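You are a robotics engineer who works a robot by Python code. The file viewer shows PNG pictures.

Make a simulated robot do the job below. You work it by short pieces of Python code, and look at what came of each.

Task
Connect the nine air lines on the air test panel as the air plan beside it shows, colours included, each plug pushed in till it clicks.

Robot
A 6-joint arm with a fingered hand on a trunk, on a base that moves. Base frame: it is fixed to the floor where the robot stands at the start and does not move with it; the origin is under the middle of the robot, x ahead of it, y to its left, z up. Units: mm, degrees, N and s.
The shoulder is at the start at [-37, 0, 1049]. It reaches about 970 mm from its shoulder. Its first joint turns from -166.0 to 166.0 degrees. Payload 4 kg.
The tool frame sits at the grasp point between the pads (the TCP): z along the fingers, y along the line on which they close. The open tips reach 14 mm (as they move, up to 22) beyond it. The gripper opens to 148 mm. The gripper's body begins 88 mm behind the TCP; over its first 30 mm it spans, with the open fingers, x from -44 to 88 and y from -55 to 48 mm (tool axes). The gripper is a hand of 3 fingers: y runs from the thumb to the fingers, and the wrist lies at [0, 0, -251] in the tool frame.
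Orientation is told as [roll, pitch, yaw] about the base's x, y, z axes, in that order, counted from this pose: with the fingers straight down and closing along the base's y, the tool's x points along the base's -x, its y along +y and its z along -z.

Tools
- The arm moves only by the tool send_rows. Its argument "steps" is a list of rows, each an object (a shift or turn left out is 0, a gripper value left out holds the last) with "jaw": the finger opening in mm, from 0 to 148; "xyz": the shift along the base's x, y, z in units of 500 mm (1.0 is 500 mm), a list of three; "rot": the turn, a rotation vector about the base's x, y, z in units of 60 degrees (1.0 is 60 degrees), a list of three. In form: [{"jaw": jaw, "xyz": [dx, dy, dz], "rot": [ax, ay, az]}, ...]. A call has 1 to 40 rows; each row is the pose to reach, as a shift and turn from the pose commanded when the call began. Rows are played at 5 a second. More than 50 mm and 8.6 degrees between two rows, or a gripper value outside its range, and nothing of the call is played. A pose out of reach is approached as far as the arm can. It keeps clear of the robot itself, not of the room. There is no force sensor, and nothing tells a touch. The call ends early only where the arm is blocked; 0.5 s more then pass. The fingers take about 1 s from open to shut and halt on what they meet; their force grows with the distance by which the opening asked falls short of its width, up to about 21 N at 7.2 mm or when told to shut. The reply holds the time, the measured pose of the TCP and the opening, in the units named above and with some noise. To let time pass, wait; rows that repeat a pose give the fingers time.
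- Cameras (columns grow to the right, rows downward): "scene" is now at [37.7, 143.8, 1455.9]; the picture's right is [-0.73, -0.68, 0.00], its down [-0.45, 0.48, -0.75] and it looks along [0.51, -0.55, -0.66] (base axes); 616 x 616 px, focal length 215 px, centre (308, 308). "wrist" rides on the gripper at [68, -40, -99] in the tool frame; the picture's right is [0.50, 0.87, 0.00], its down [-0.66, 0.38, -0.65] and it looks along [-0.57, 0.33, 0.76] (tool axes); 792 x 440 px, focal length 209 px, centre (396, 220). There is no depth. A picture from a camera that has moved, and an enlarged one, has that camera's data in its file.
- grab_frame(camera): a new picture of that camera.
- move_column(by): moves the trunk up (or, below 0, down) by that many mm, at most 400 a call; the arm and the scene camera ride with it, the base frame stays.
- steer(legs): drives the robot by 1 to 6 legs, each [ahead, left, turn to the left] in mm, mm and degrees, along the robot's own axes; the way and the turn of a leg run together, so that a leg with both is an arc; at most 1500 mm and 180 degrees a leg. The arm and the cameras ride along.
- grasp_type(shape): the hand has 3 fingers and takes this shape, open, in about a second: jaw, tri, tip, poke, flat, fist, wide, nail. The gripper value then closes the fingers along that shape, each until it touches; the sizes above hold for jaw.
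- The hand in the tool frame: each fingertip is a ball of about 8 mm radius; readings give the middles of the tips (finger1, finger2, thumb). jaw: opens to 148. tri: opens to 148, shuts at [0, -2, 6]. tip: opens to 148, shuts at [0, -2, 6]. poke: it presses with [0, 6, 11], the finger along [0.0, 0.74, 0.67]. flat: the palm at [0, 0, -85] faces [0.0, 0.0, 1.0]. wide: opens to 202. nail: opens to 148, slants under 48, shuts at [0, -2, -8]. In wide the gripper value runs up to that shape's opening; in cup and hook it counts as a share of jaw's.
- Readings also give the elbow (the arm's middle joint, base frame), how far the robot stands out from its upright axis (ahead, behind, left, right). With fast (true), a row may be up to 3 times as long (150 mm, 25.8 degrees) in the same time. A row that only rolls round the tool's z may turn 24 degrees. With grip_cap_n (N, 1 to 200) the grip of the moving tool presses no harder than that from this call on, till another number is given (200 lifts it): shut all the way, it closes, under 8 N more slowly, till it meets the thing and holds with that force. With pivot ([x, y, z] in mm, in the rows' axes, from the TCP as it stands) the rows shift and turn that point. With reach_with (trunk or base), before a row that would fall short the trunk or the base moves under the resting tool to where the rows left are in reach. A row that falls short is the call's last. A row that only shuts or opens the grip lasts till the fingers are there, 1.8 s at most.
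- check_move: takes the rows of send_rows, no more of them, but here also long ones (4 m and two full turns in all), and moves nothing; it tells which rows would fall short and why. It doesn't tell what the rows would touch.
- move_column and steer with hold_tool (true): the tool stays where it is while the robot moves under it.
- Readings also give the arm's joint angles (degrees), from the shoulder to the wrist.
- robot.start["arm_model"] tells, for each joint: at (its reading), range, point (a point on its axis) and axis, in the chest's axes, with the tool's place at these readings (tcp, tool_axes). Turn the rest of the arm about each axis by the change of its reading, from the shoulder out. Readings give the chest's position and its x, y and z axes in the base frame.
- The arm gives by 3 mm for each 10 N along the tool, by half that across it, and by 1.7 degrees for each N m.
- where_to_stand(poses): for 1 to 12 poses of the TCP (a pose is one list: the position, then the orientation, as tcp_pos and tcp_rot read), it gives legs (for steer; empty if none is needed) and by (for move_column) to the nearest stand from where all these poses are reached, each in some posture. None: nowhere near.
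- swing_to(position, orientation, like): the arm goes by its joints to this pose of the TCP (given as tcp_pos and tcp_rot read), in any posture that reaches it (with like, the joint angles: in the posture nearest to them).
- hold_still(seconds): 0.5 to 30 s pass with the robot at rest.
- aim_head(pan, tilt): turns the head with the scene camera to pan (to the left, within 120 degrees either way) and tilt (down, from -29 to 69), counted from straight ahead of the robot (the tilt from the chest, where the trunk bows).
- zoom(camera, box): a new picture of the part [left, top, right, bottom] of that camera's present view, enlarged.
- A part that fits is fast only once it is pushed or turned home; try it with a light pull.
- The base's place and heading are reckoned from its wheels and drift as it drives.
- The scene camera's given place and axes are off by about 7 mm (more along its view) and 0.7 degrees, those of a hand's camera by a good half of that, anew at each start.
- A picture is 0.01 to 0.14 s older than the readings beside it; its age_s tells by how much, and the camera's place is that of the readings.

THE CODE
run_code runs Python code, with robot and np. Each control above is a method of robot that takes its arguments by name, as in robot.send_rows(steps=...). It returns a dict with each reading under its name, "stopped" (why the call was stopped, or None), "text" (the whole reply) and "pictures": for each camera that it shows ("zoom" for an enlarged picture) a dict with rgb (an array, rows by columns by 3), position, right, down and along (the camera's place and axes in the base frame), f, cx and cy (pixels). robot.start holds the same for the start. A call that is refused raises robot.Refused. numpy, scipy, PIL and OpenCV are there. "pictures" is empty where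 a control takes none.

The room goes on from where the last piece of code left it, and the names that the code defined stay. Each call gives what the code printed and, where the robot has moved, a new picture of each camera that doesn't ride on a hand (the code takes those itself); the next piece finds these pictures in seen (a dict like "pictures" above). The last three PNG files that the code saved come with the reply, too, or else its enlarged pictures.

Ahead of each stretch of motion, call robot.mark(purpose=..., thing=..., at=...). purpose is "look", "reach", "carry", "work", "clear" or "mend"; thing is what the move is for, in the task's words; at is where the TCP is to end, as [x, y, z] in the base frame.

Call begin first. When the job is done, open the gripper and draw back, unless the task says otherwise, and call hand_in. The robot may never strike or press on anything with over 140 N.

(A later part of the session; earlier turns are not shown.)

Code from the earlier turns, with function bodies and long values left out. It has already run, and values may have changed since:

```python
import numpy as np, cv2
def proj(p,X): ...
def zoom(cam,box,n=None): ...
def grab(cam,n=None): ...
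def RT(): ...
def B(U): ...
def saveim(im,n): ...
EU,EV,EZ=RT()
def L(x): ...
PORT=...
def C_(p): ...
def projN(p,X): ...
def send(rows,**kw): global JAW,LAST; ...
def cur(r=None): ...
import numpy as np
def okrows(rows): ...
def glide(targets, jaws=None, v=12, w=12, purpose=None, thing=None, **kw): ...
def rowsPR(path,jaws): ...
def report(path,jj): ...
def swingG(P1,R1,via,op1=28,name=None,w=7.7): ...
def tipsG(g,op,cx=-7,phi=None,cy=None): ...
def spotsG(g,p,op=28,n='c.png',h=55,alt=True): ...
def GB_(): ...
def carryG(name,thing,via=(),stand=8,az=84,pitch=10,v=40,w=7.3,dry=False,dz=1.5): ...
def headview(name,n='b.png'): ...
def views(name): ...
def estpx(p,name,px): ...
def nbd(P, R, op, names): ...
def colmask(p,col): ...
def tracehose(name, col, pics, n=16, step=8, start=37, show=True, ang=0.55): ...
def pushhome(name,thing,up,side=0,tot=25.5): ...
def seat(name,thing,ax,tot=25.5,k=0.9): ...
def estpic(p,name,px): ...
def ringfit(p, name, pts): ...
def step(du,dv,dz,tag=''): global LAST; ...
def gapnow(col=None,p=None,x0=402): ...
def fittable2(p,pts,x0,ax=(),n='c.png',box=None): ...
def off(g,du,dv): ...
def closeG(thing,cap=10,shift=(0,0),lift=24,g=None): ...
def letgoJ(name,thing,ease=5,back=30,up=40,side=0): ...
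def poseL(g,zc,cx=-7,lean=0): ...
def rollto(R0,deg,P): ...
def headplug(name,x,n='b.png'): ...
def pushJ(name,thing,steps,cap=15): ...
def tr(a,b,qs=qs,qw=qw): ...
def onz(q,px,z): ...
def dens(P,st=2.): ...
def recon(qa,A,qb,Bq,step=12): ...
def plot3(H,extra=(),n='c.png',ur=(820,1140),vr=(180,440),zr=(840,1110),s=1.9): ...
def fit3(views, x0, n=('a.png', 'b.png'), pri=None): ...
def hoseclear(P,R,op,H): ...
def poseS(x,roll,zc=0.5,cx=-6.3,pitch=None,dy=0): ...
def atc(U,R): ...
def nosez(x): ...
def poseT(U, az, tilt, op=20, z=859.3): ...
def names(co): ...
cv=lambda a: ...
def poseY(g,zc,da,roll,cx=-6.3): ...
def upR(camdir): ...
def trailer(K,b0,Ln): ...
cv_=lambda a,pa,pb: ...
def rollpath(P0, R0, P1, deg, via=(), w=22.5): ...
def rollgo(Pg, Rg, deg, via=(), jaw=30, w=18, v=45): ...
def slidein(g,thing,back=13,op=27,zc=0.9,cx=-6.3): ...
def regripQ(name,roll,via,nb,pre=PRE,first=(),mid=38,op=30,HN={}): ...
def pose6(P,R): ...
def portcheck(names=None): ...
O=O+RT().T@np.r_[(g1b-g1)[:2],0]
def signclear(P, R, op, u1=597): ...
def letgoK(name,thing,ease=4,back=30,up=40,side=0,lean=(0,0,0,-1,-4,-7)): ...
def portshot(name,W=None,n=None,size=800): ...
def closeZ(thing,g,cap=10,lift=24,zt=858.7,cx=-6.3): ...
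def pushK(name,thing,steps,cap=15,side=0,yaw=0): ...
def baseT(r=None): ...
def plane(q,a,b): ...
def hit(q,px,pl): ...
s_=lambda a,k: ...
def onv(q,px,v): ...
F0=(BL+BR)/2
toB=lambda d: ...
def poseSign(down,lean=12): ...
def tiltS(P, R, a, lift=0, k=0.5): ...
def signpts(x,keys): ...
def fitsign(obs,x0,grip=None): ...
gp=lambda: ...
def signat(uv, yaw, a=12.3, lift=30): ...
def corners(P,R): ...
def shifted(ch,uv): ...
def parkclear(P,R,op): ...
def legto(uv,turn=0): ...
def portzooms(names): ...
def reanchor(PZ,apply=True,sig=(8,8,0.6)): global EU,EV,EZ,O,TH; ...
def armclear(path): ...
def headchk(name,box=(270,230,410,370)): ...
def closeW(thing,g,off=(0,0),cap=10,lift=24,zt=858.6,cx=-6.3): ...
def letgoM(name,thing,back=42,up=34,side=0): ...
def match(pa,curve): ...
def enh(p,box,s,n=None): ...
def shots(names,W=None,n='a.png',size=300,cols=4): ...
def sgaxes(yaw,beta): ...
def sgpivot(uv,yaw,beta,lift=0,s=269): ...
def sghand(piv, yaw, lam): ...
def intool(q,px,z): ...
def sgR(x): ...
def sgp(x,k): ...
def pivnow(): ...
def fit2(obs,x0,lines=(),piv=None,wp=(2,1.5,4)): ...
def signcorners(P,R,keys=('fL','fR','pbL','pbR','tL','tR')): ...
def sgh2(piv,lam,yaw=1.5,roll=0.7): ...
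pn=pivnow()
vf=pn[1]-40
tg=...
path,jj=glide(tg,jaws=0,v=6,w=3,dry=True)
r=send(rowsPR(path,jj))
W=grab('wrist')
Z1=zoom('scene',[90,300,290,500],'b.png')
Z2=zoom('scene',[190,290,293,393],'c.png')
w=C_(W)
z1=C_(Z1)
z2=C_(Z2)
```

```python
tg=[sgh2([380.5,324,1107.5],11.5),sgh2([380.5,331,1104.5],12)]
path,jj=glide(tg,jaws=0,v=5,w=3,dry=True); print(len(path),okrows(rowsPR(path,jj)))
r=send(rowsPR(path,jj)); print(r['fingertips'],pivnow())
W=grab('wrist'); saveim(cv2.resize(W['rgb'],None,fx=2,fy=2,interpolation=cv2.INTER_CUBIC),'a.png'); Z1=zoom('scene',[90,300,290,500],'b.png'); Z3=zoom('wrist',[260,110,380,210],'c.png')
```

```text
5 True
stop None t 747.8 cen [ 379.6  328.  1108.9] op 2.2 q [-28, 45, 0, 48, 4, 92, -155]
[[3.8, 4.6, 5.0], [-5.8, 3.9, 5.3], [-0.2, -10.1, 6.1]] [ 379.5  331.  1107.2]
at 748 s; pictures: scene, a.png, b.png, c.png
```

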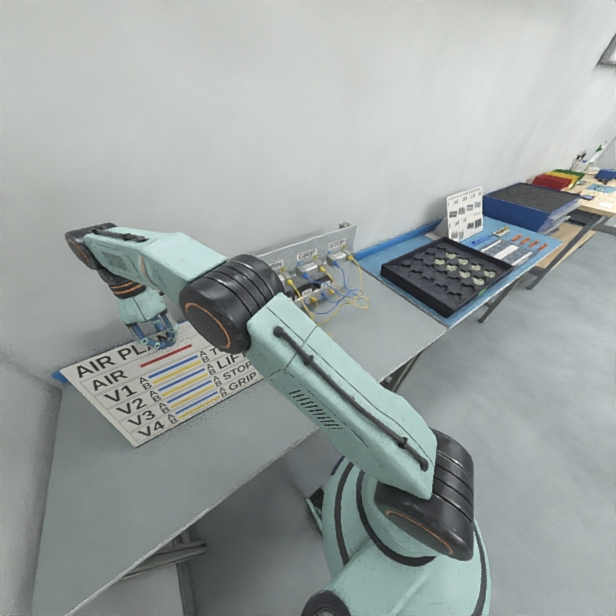

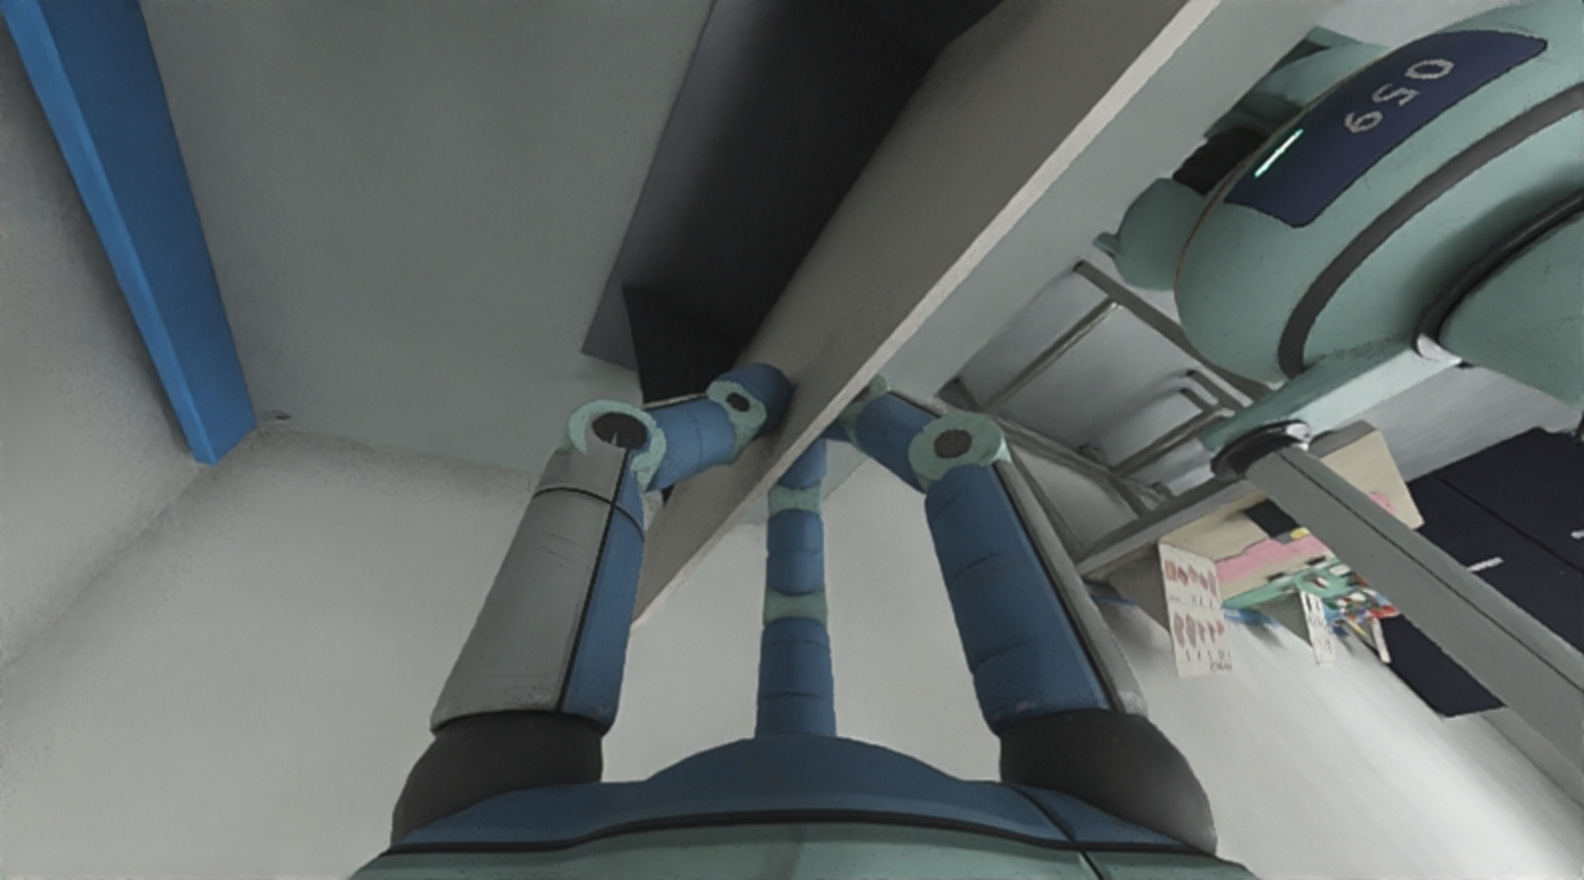

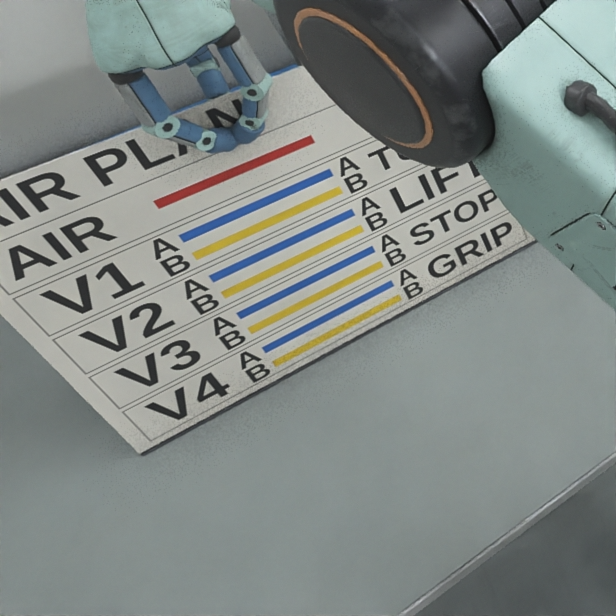

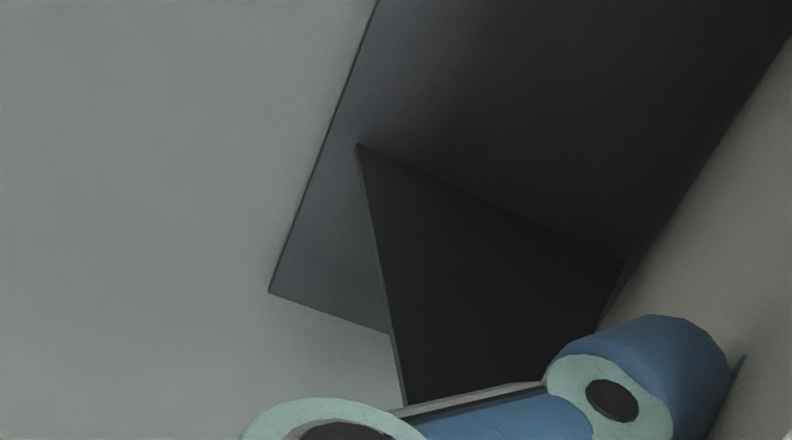

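```python
pn=pivnow(); P0,R0=cur()
Hend=sghand([660,335,1215],-15,6)
tg=[sgh2(pn+[0,12,36],12),sgh2(pn+[12,20,80],11),sghand([500,345,1212],-5,8),Hend]
path,jj=glide(tg,jaws=[52,54,54,54],v=30,w=6,dry=True)
path=[(P0,R0),(P0,R0)]+path; jj=np.r_[22,44,np.maximum(jj,48)]
report(path,jj); print(armclear(path), okrows(rowsPR(path,jj)))
robot.mark(purpose='clear',thing='air plan',at=L(Hend[0]))
r=send(rowsPR(path,jj))
W=grab('wrist'); saveim(cv2.resize(W['rgb'],None,fx=2,fy=2,interpolation=cv2.INTER_CUBIC),'a.png'); Z1=zoom('scene',[40,270,290,520],'b.png')
```

```text
17 rows {'panel': 56.5, 'cam': 55.2, 'seated': 99.0, 'table': 243.6} q [ -28.   25.   19.    1.   91. -165.] [  -2.   53.   64.    3.  113. -155.] end [  -2.   25.   64.    1.   91. -165.]
[77, 77, 76, 78, 86, 100, 109, 115, 122, 127, 129, 132, 134, 136, 138, 139, 139] True
stop None t 752.7 cen [ 659.2  329.5 1213.1] op 53.2 q [-2, 25, 0, 66, 1, 90, -164]
at 753 s; pictures: scene, a.png, b.png
```

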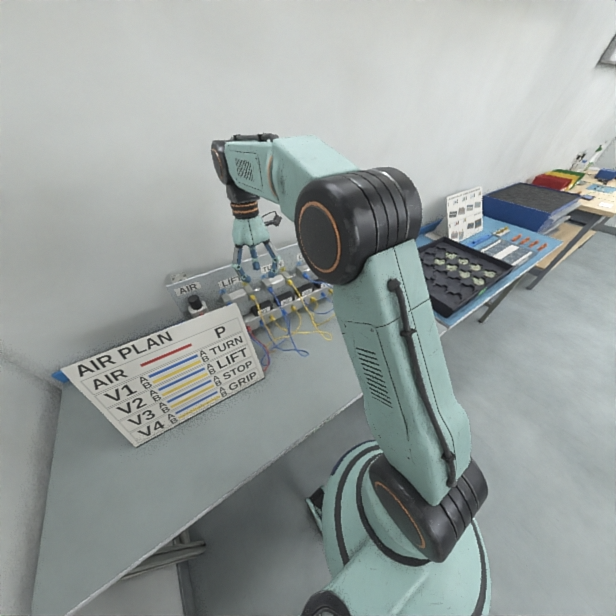

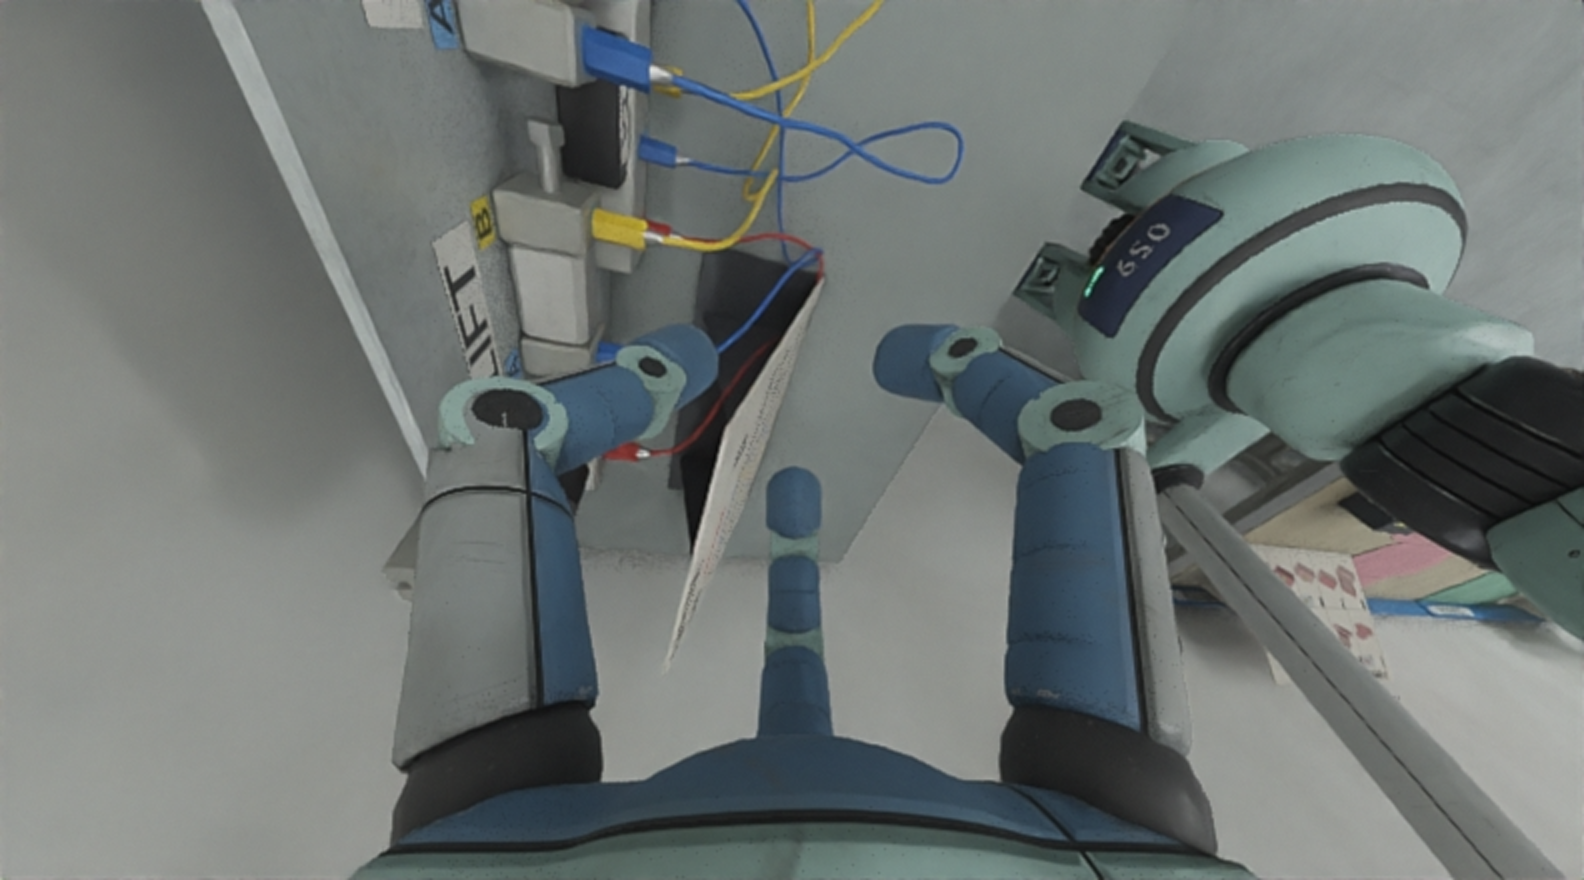

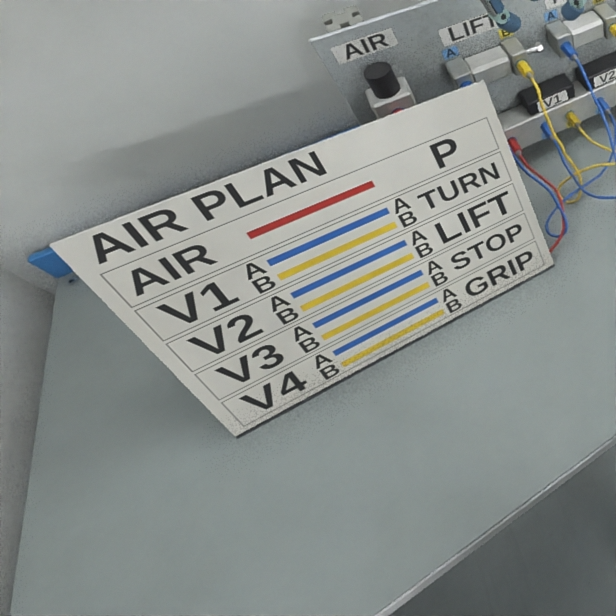

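```python
Za=zoom('wrist',[330,100,462,200]); saveim(enh(Za['rgb']) if False else (255*(Za['rgb']/255.)**0.6).astype('u1'),'b.png')
Zb=zoom('wrist',[260,160,400,250],'c.png')
z1=C_(Z1); w=C_(W)
xf=fit2([(z1,'fL',np.array([238,436.])),(z1,'fR',np.array([553,266.])),(z1,'tL',np.array([49,246.])),(z1,'tR',np.array([484,81.])),(w,'tL',np.array([665,673])/2),(w,'tR',np.array([722,430])/2),(w,'pbR',np.array([703,253])/2),(w,'pbL',np.array([667,488])/2)],[380,236,851,0,0,0])
print('offset of the foot middle',(xf[:2]-F0[:2]).round(0),np.linalg.norm(xf[:2]-F0[:2]).round(0))
Pz=shots(['AIR','P','LA','V1A','LB','V1B','TA','V2A'],W,size=380)
```

```text
sign [373.9 239.6 847.9  -1.4  -0.   -0.5] res [-1.9  2.7 -0.6  1.3 -1.2  0.8 -2.1  0.7 -0.8  1.1  0.7  0.4 -0.6 -5.5  0.2  0.2]
{'fL': [174.0, 244.0, 849.0], 'fR': [573.0, 235.0, 849.0], 'pbL': [178.0, 382.0, 850.0], 'pbR': [577.0, 373.0, 850.0], 'pv': [376.0, 338.0, 1102.0]}
offset of the foot middle [-20. -24.] 32.0
at 753 s; pictures: b.png, c.png, a.png
```

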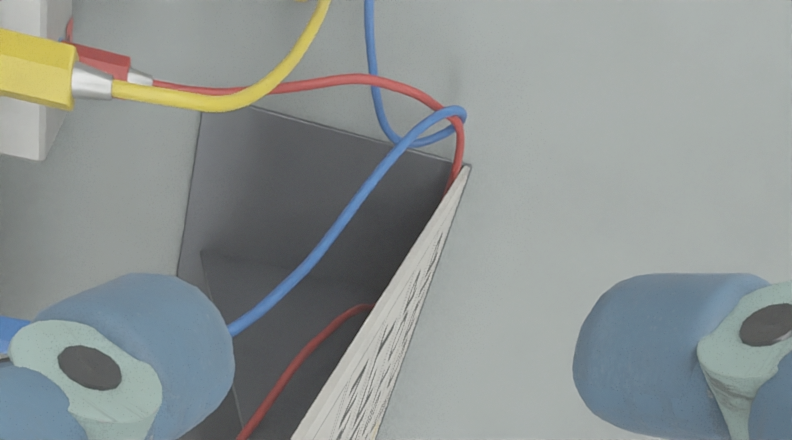

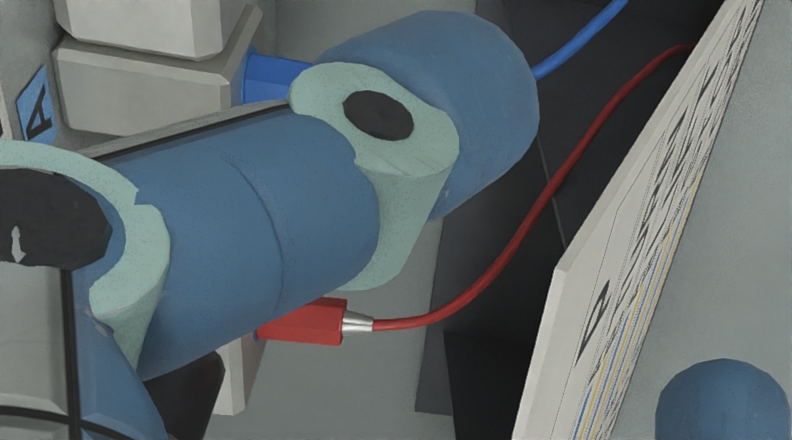

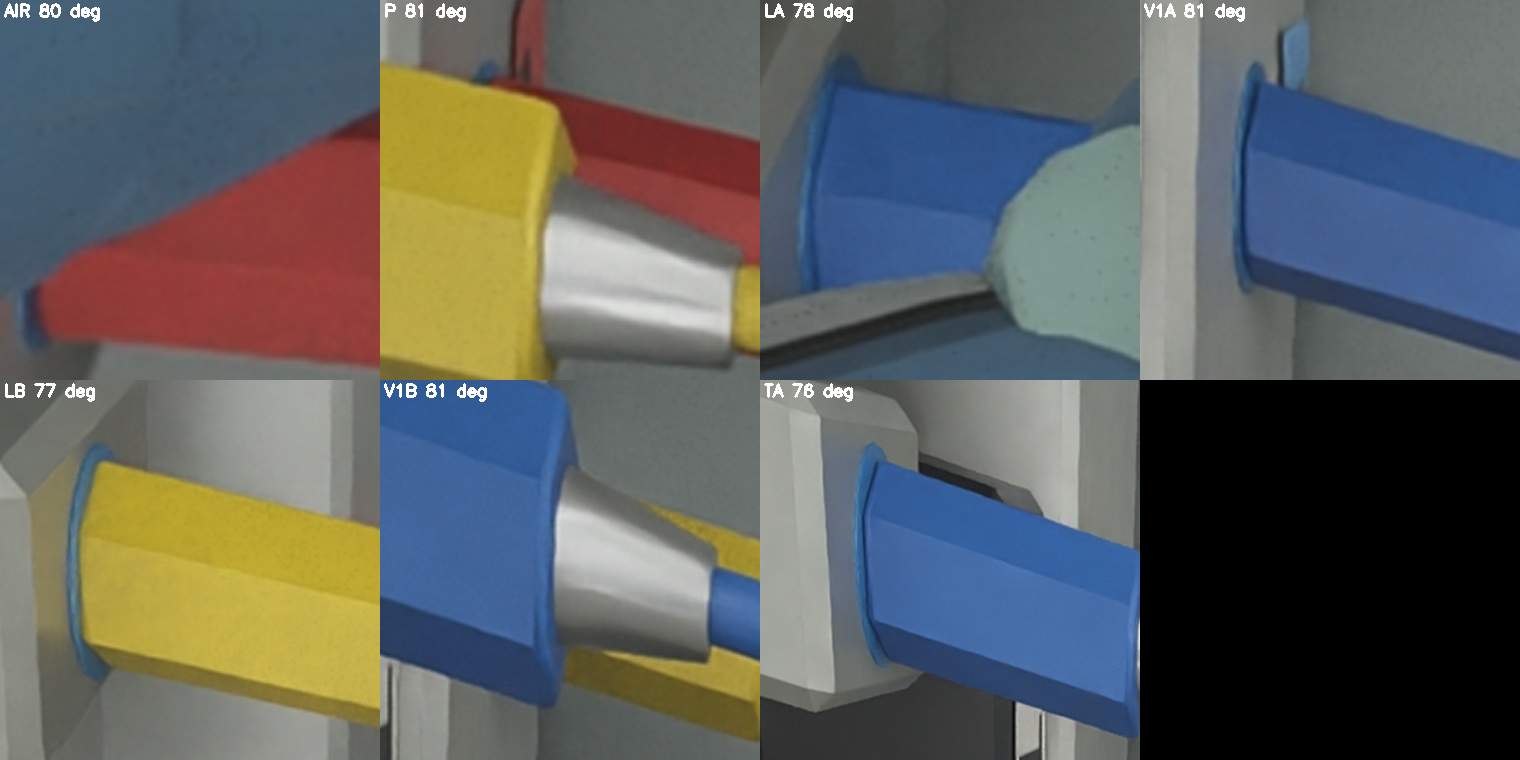

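```python
Hend=sghand([1050,235,1225],-65,0)
tg=[sghand([860,275,1225],-42,3),Hend]
path,jj=glide(tg,jaws=[70,80],v=36,w=7,dry=True); report(path,jj); print(armclear(path), okrows(rowsPR(path,jj)))
robot.mark(purpose='clear',thing='air lines',at=L(Hend[0]))
r=send(rowsPR(path,jj))
W=grab('wrist'); saveim(cv2.resize(W['rgb'],None,fx=2,fy=2,interpolation=cv2.INTER_CUBIC),'b.png')
Pz=shots(['V2A','V2B','V3A','V3B','V4A','V4B','TB','GA','GB','SA','SB','V1B'],W,size=380)
```

```text
13 rows {'panel': 87.1, 'cam': 157.5, 'seated': 99.0, 'table': 352.4} q [  -0.   19.   57.    2.   86. -164.] [  40.   30.   74.    3.   89. -157.] end [  40.   30.   57.    3.   89. -157.]
[144, 154, 164, 173, 181, 189, 196, 202, 209, 215, 220, 225, 226] True
stop None t 755.9 cen [1047.4  235.5 1227.7] op 78.4 q [40, 30, 0, 56, 3, 90, -157]
at 756 s; pictures: scene, b.png, a.png
```

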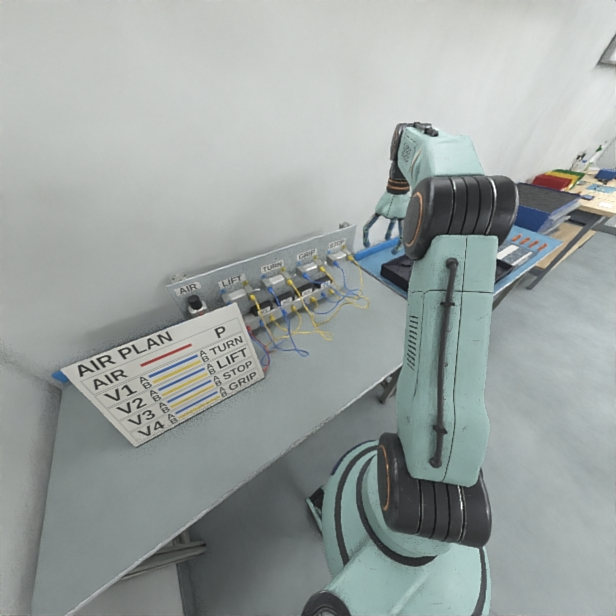

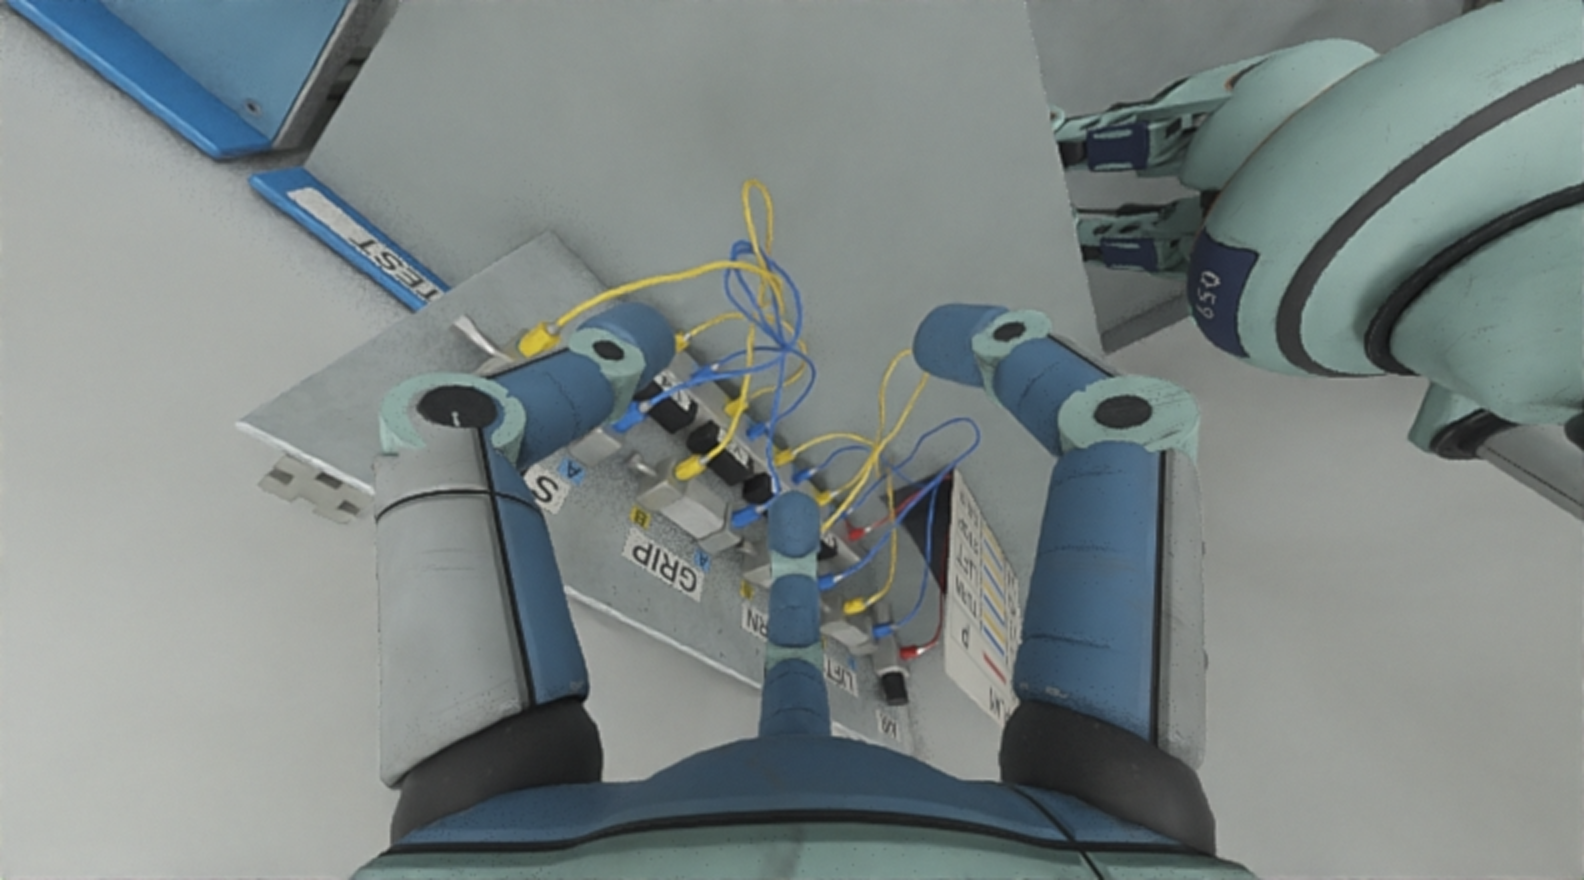

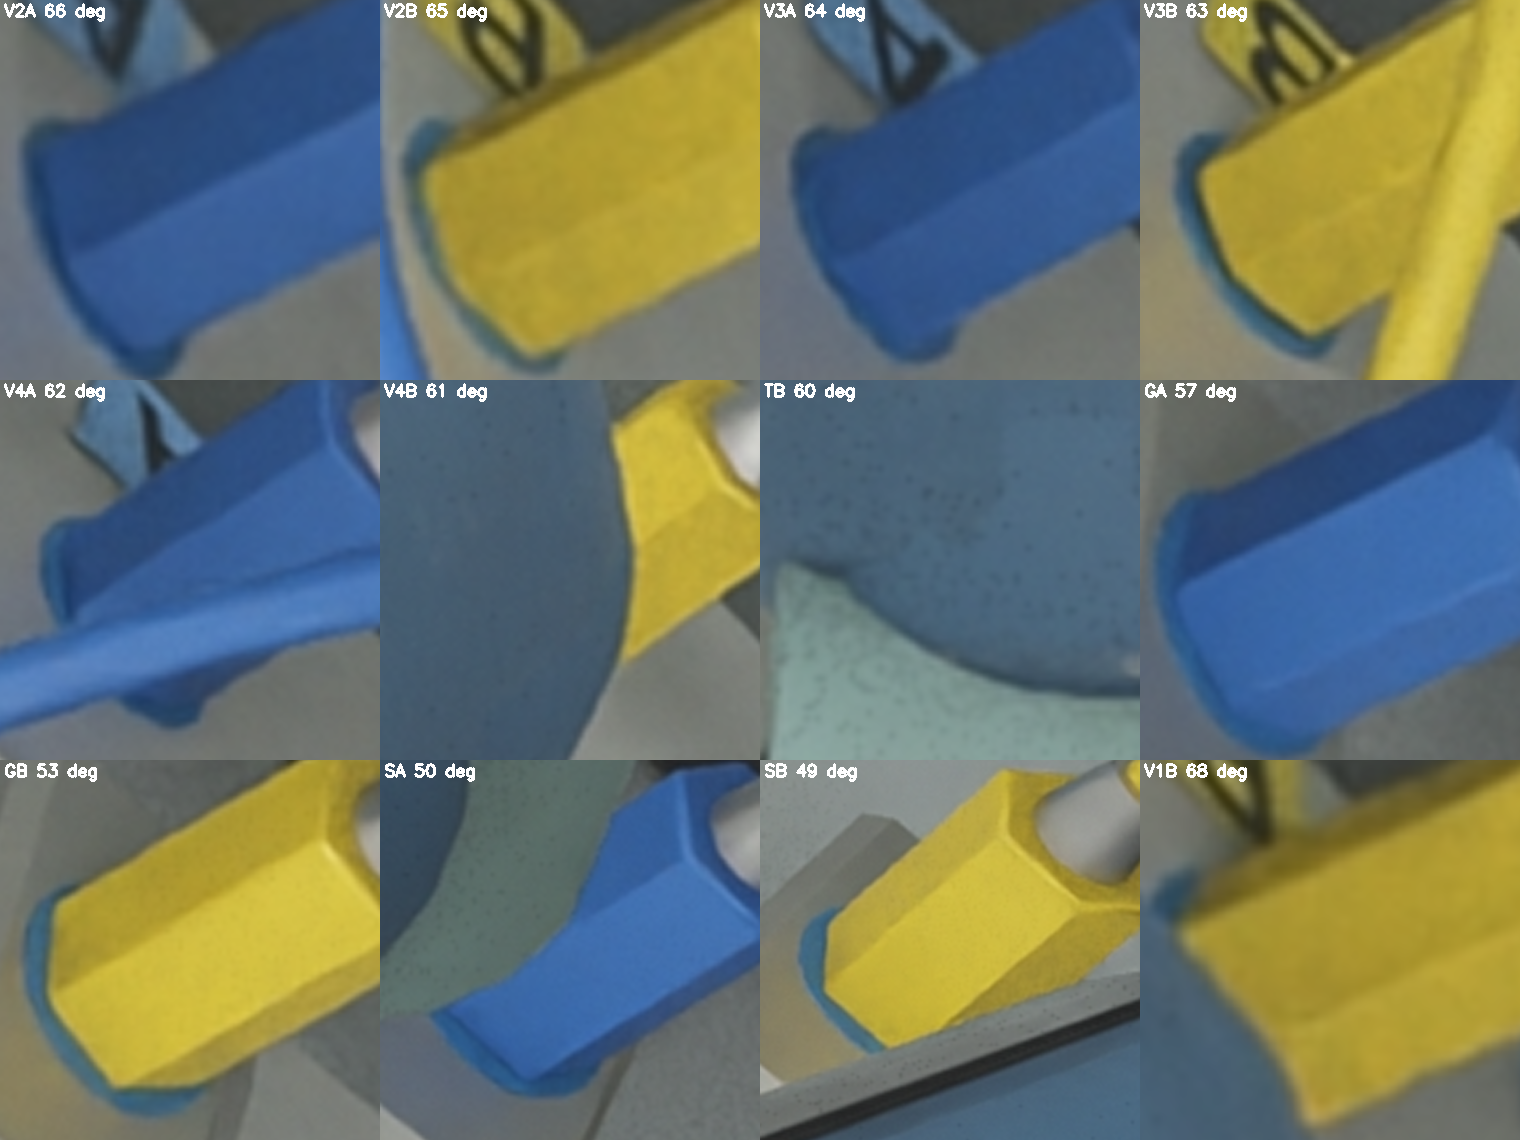

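```python
Zx=zoom('wrist',[320,100,452,200]); saveim(cv2.resize(Zx['rgb'],None,fx=2,fy=2,interpolation=cv2.INTER_CUBIC),'b.png')
Zy=zoom('wrist',[330,170,462,243]); saveim(cv2.resize(Zy['rgb'],None,fx=2,fy=2,interpolation=cv2.INTER_CUBIC),'c.png')
# average several pictures of each port to lower the grain
def avgshot(k,n=6,size=500,h_mm=12):
    acc=0
    for i in range(n):
        p=portshot(k,W); q=C_(p)
        if i==0:
            m=proj(q,B(PORT[k]-[0,3,0])); Xc=B(PORT[k]); h=max(np.linalg.norm(proj(q,Xc+h_mm*d)-proj(q,Xc)) for d in (EU,EZ,-EU,-EZ)); M=np.array([[size/(2*h),0,size/2-m[0]*size/(2*h)],[0,size/(2*h),size/2-m[1]*size/(2*h)]])
        acc=acc+cv2.warpAffine(p['rgb'].astype('f4'),M,(size,size),flags=cv2.INTER_CUBIC)
    t=np.clip(acc/n*1.35,0,255).astype('u1'); cv2.putText(t,k,(4,20),0,0.7,(255,255,255),2); return t
ims=[avgshot(k,4) for k in ('V2B','V3B','GB','V2A','V3A','GA')]
saveim(np.vstack([np.hstack(ims[:3]),np.hstack(ims[3:])]),'a.png')
```

```text
at 756 s; pictures: b.png, c.png, a.png
```

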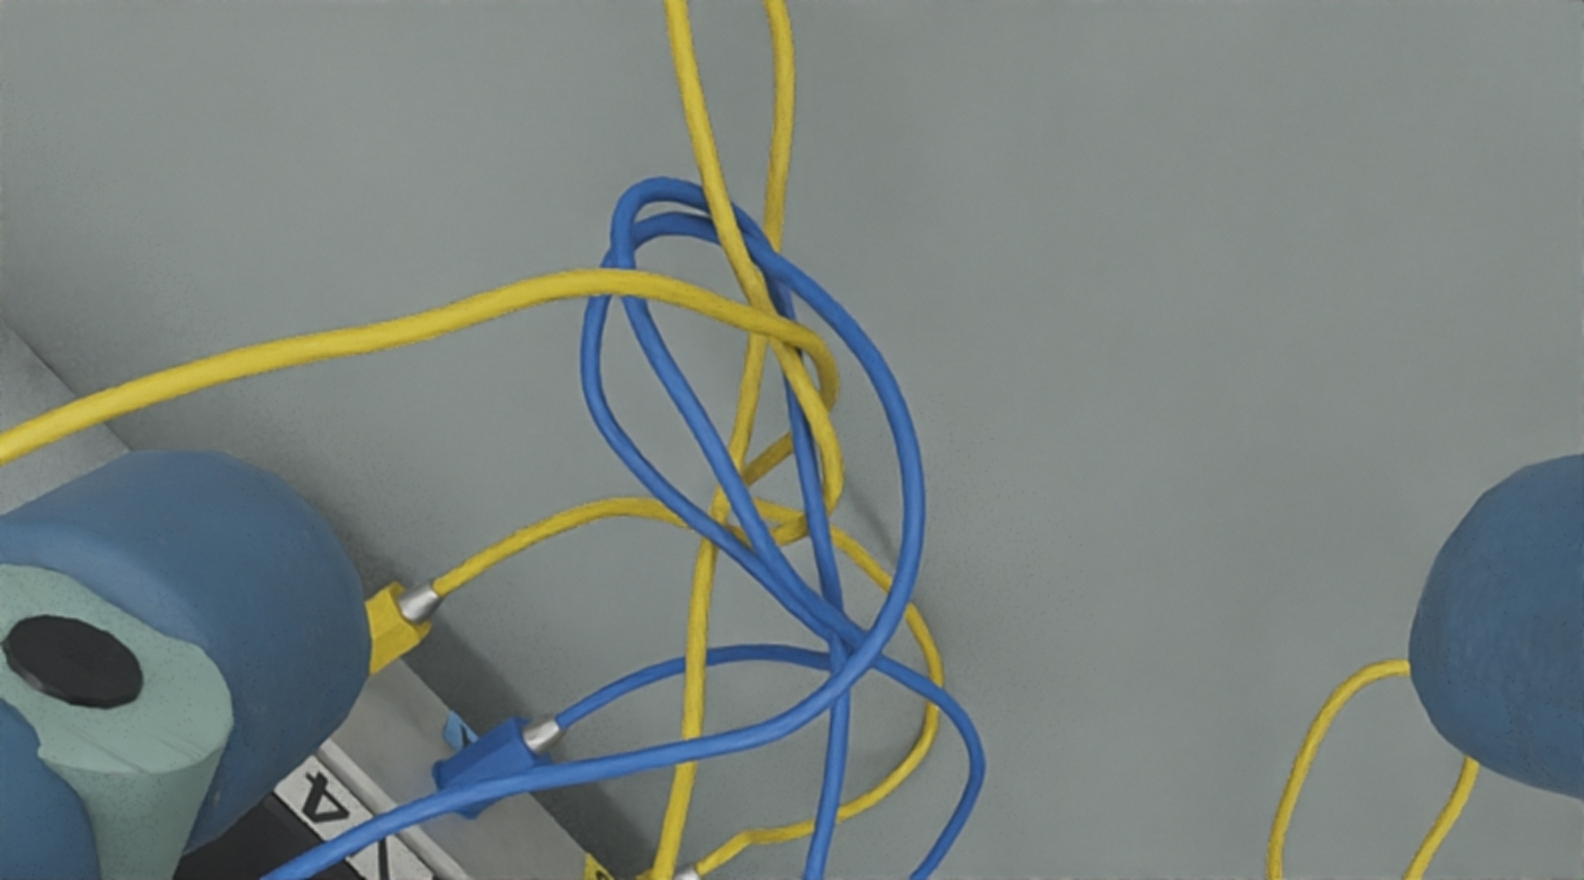

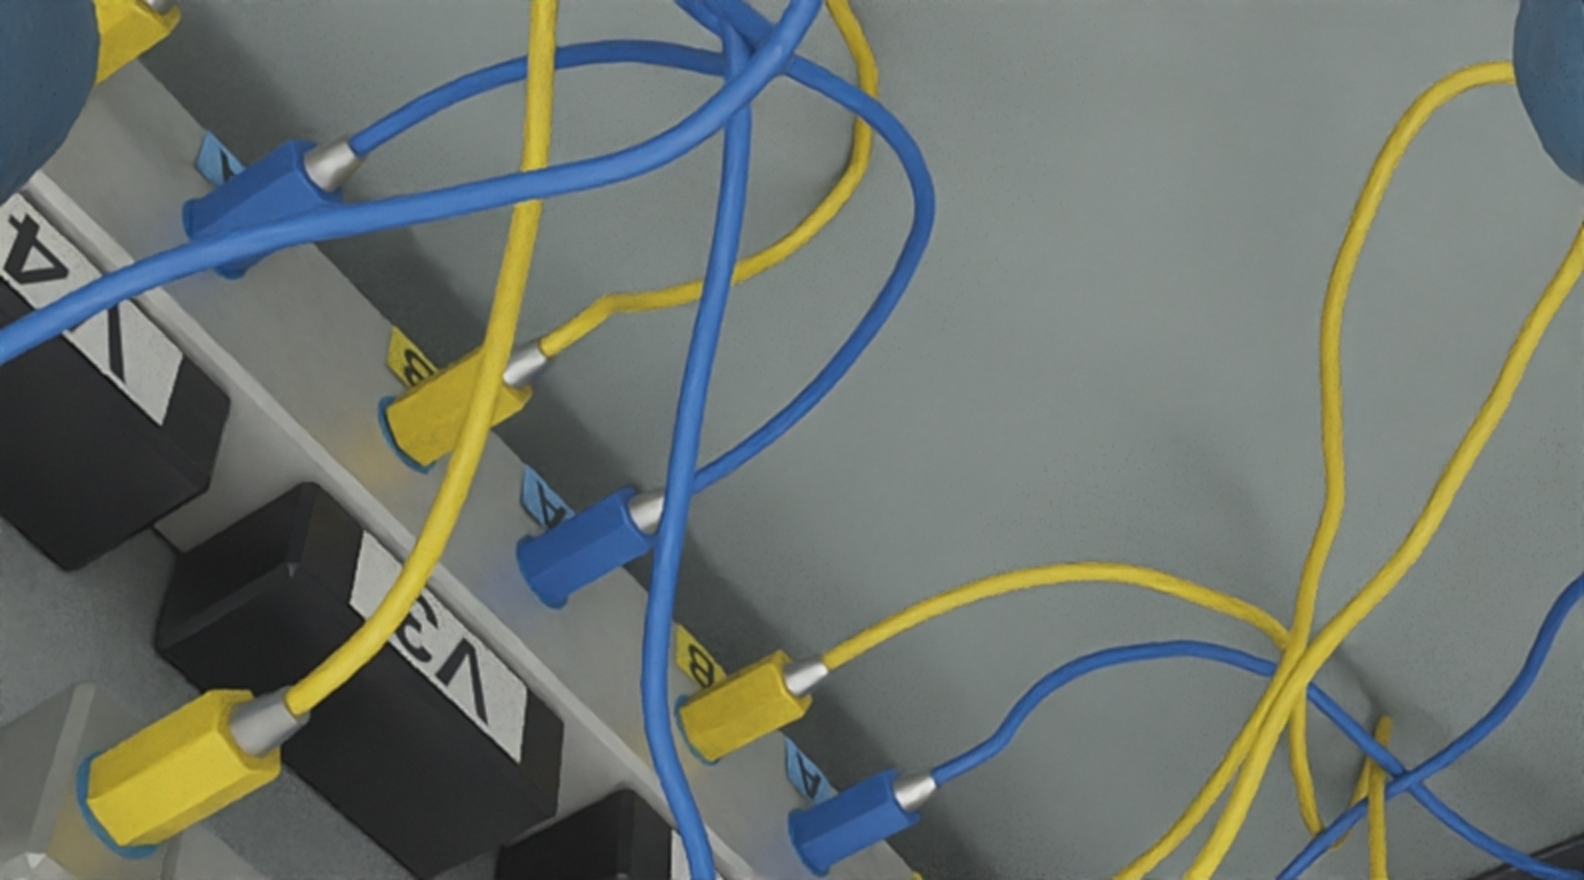

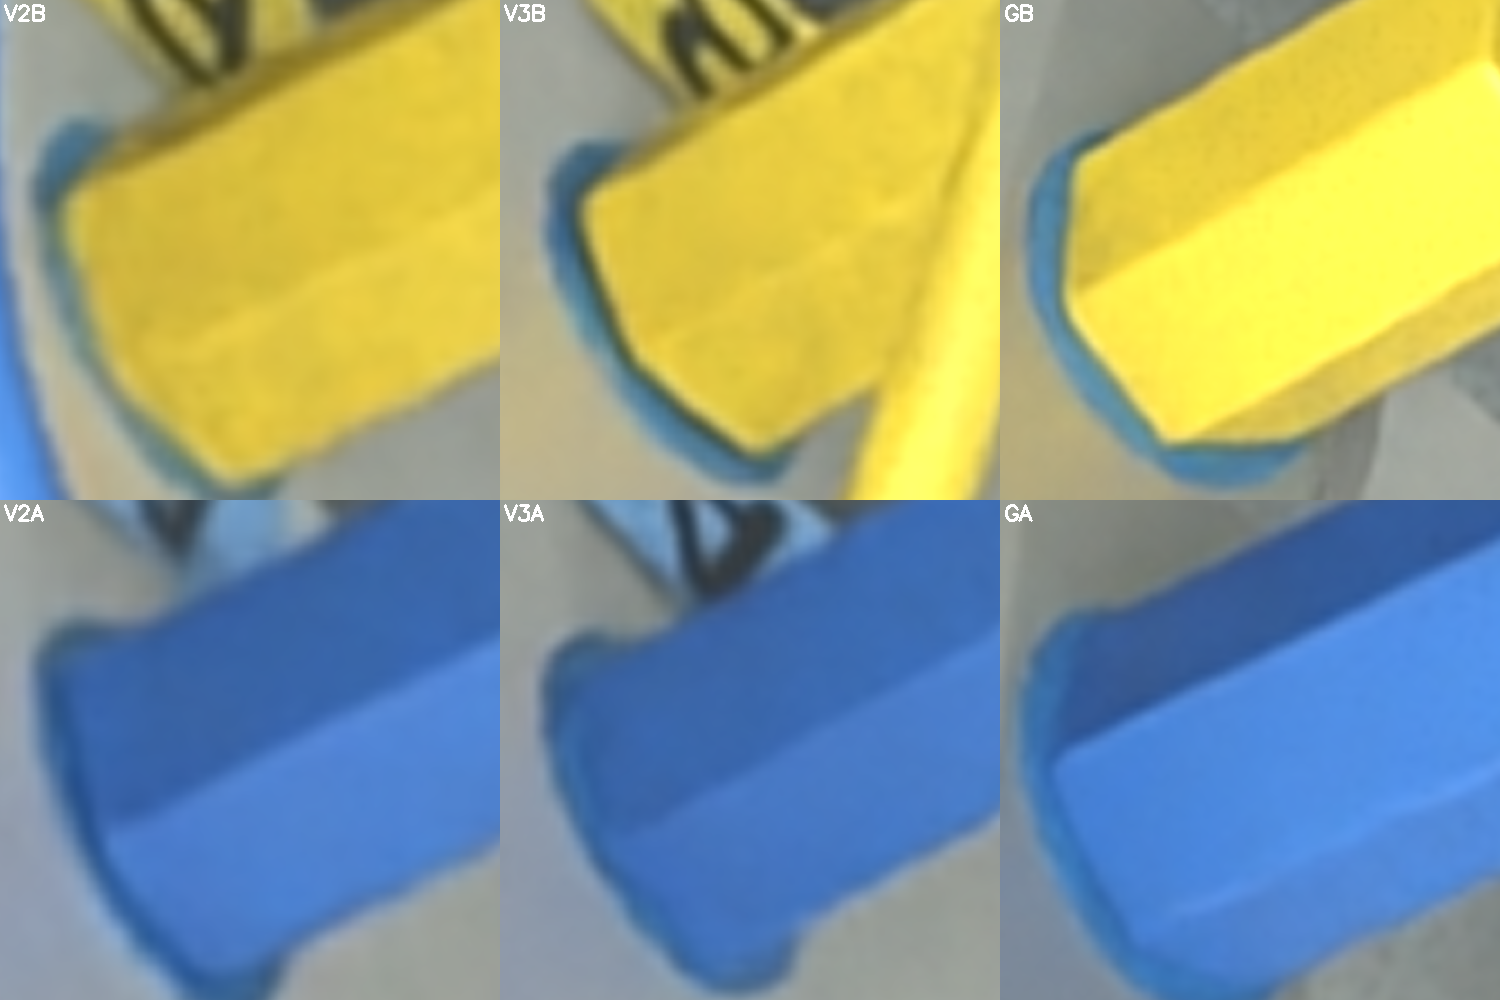

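```python
Zq=zoom('scene',[283,240,386,343]); Zw=zoom('wrist',[250,105,530,275])
qs,qw=C_(Zq),C_(Zw)
res={}
for k in ('V3A','V4A','GA','SA'):
    res[k]=tracehose(k,'b',[qs,qw],n=62,step=8,show=False); print(k,res[k][::6].round(0).tolist())
cols={'V3A':(255,0,0),'V4A':(0,200,0),'GA':(255,255,255),'SA':(255,0,255)}
for q,nm in ((qs,'a.png'),(qw,'b.png')):
    im=cv2.resize(q['rgb'],None,fx=2,fy=2,interpolation=cv2.INTER_CUBIC)
    for k in ('V3A','V4A'):
        for px in projN(q,res[k]@RT()+O): cv2.circle(im,(int(px[0]*2),int(px[1]*2)),3,cols[k],-1)
    saveim(im,nm)
```

```text
V3A [[863.0, 385.0, 926.0], [872.0, 339.0, 926.0], [901.0, 304.0, 939.0], [946.0, 305.0, 953.0], [987.0, 308.0, 974.0], [996.0, 290.0, 1017.0], [970.0, 297.0, 1054.0], [966.0, 307.0, 1101.0], [946.0, 317.0, 1142.0], [933.0, 360.0, 1137.0], [907.0, 387.0, 1107.0]]
V4A [[962.0, 385.0, 926.0], [957.0, 339.0, 937.0], [955.0, 305.0, 970.0], [972.0, 286.0, 1010.0], [996.0, 263.0, 1042.0], [1029.0, 255.0, 1018.0], [1058.0, 281.0, 991.0], [1086.0, 301.0, 959.0], [1114.0, 320.0, 925.0], [1143.0, 342.0, 894.0], [1173.0, 366.0, 865.0]]
GA [[870.0, 385.0, 1066.0], [903.0, 356.0, 1059.0], [935.0, 331.0, 1034.0], [961.0, 302.0, 1007.0], [994.0, 308.0, 979.0], [1028.0, 319.0, 951.0], [1050.0, 281.0, 953.0], [1019.0, 262.0, 984.0], [982.0, 272.0, 1008.0], [960.0, 298.0, 980.0], [958.0, 317.0, 936.0]]
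SA [[1019.0, 385.0, 1066.0], [1005.0, 342.0, 1053.0], [981.0, 303.0, 1039.0], [995.0, 263.0, 1024.0], [1027.0, 263.0, 990.0], [1047.0, 294.0, 967.0], [1009.0, 316.0, 969.0], [964.0, 307.0, 966.0], [936.0, 314.0, 929.0], [915.0, 340.0, 895.0], [907.0, 378.0, 869.0]]
at 756 s; pictures: a.png, b.png
```

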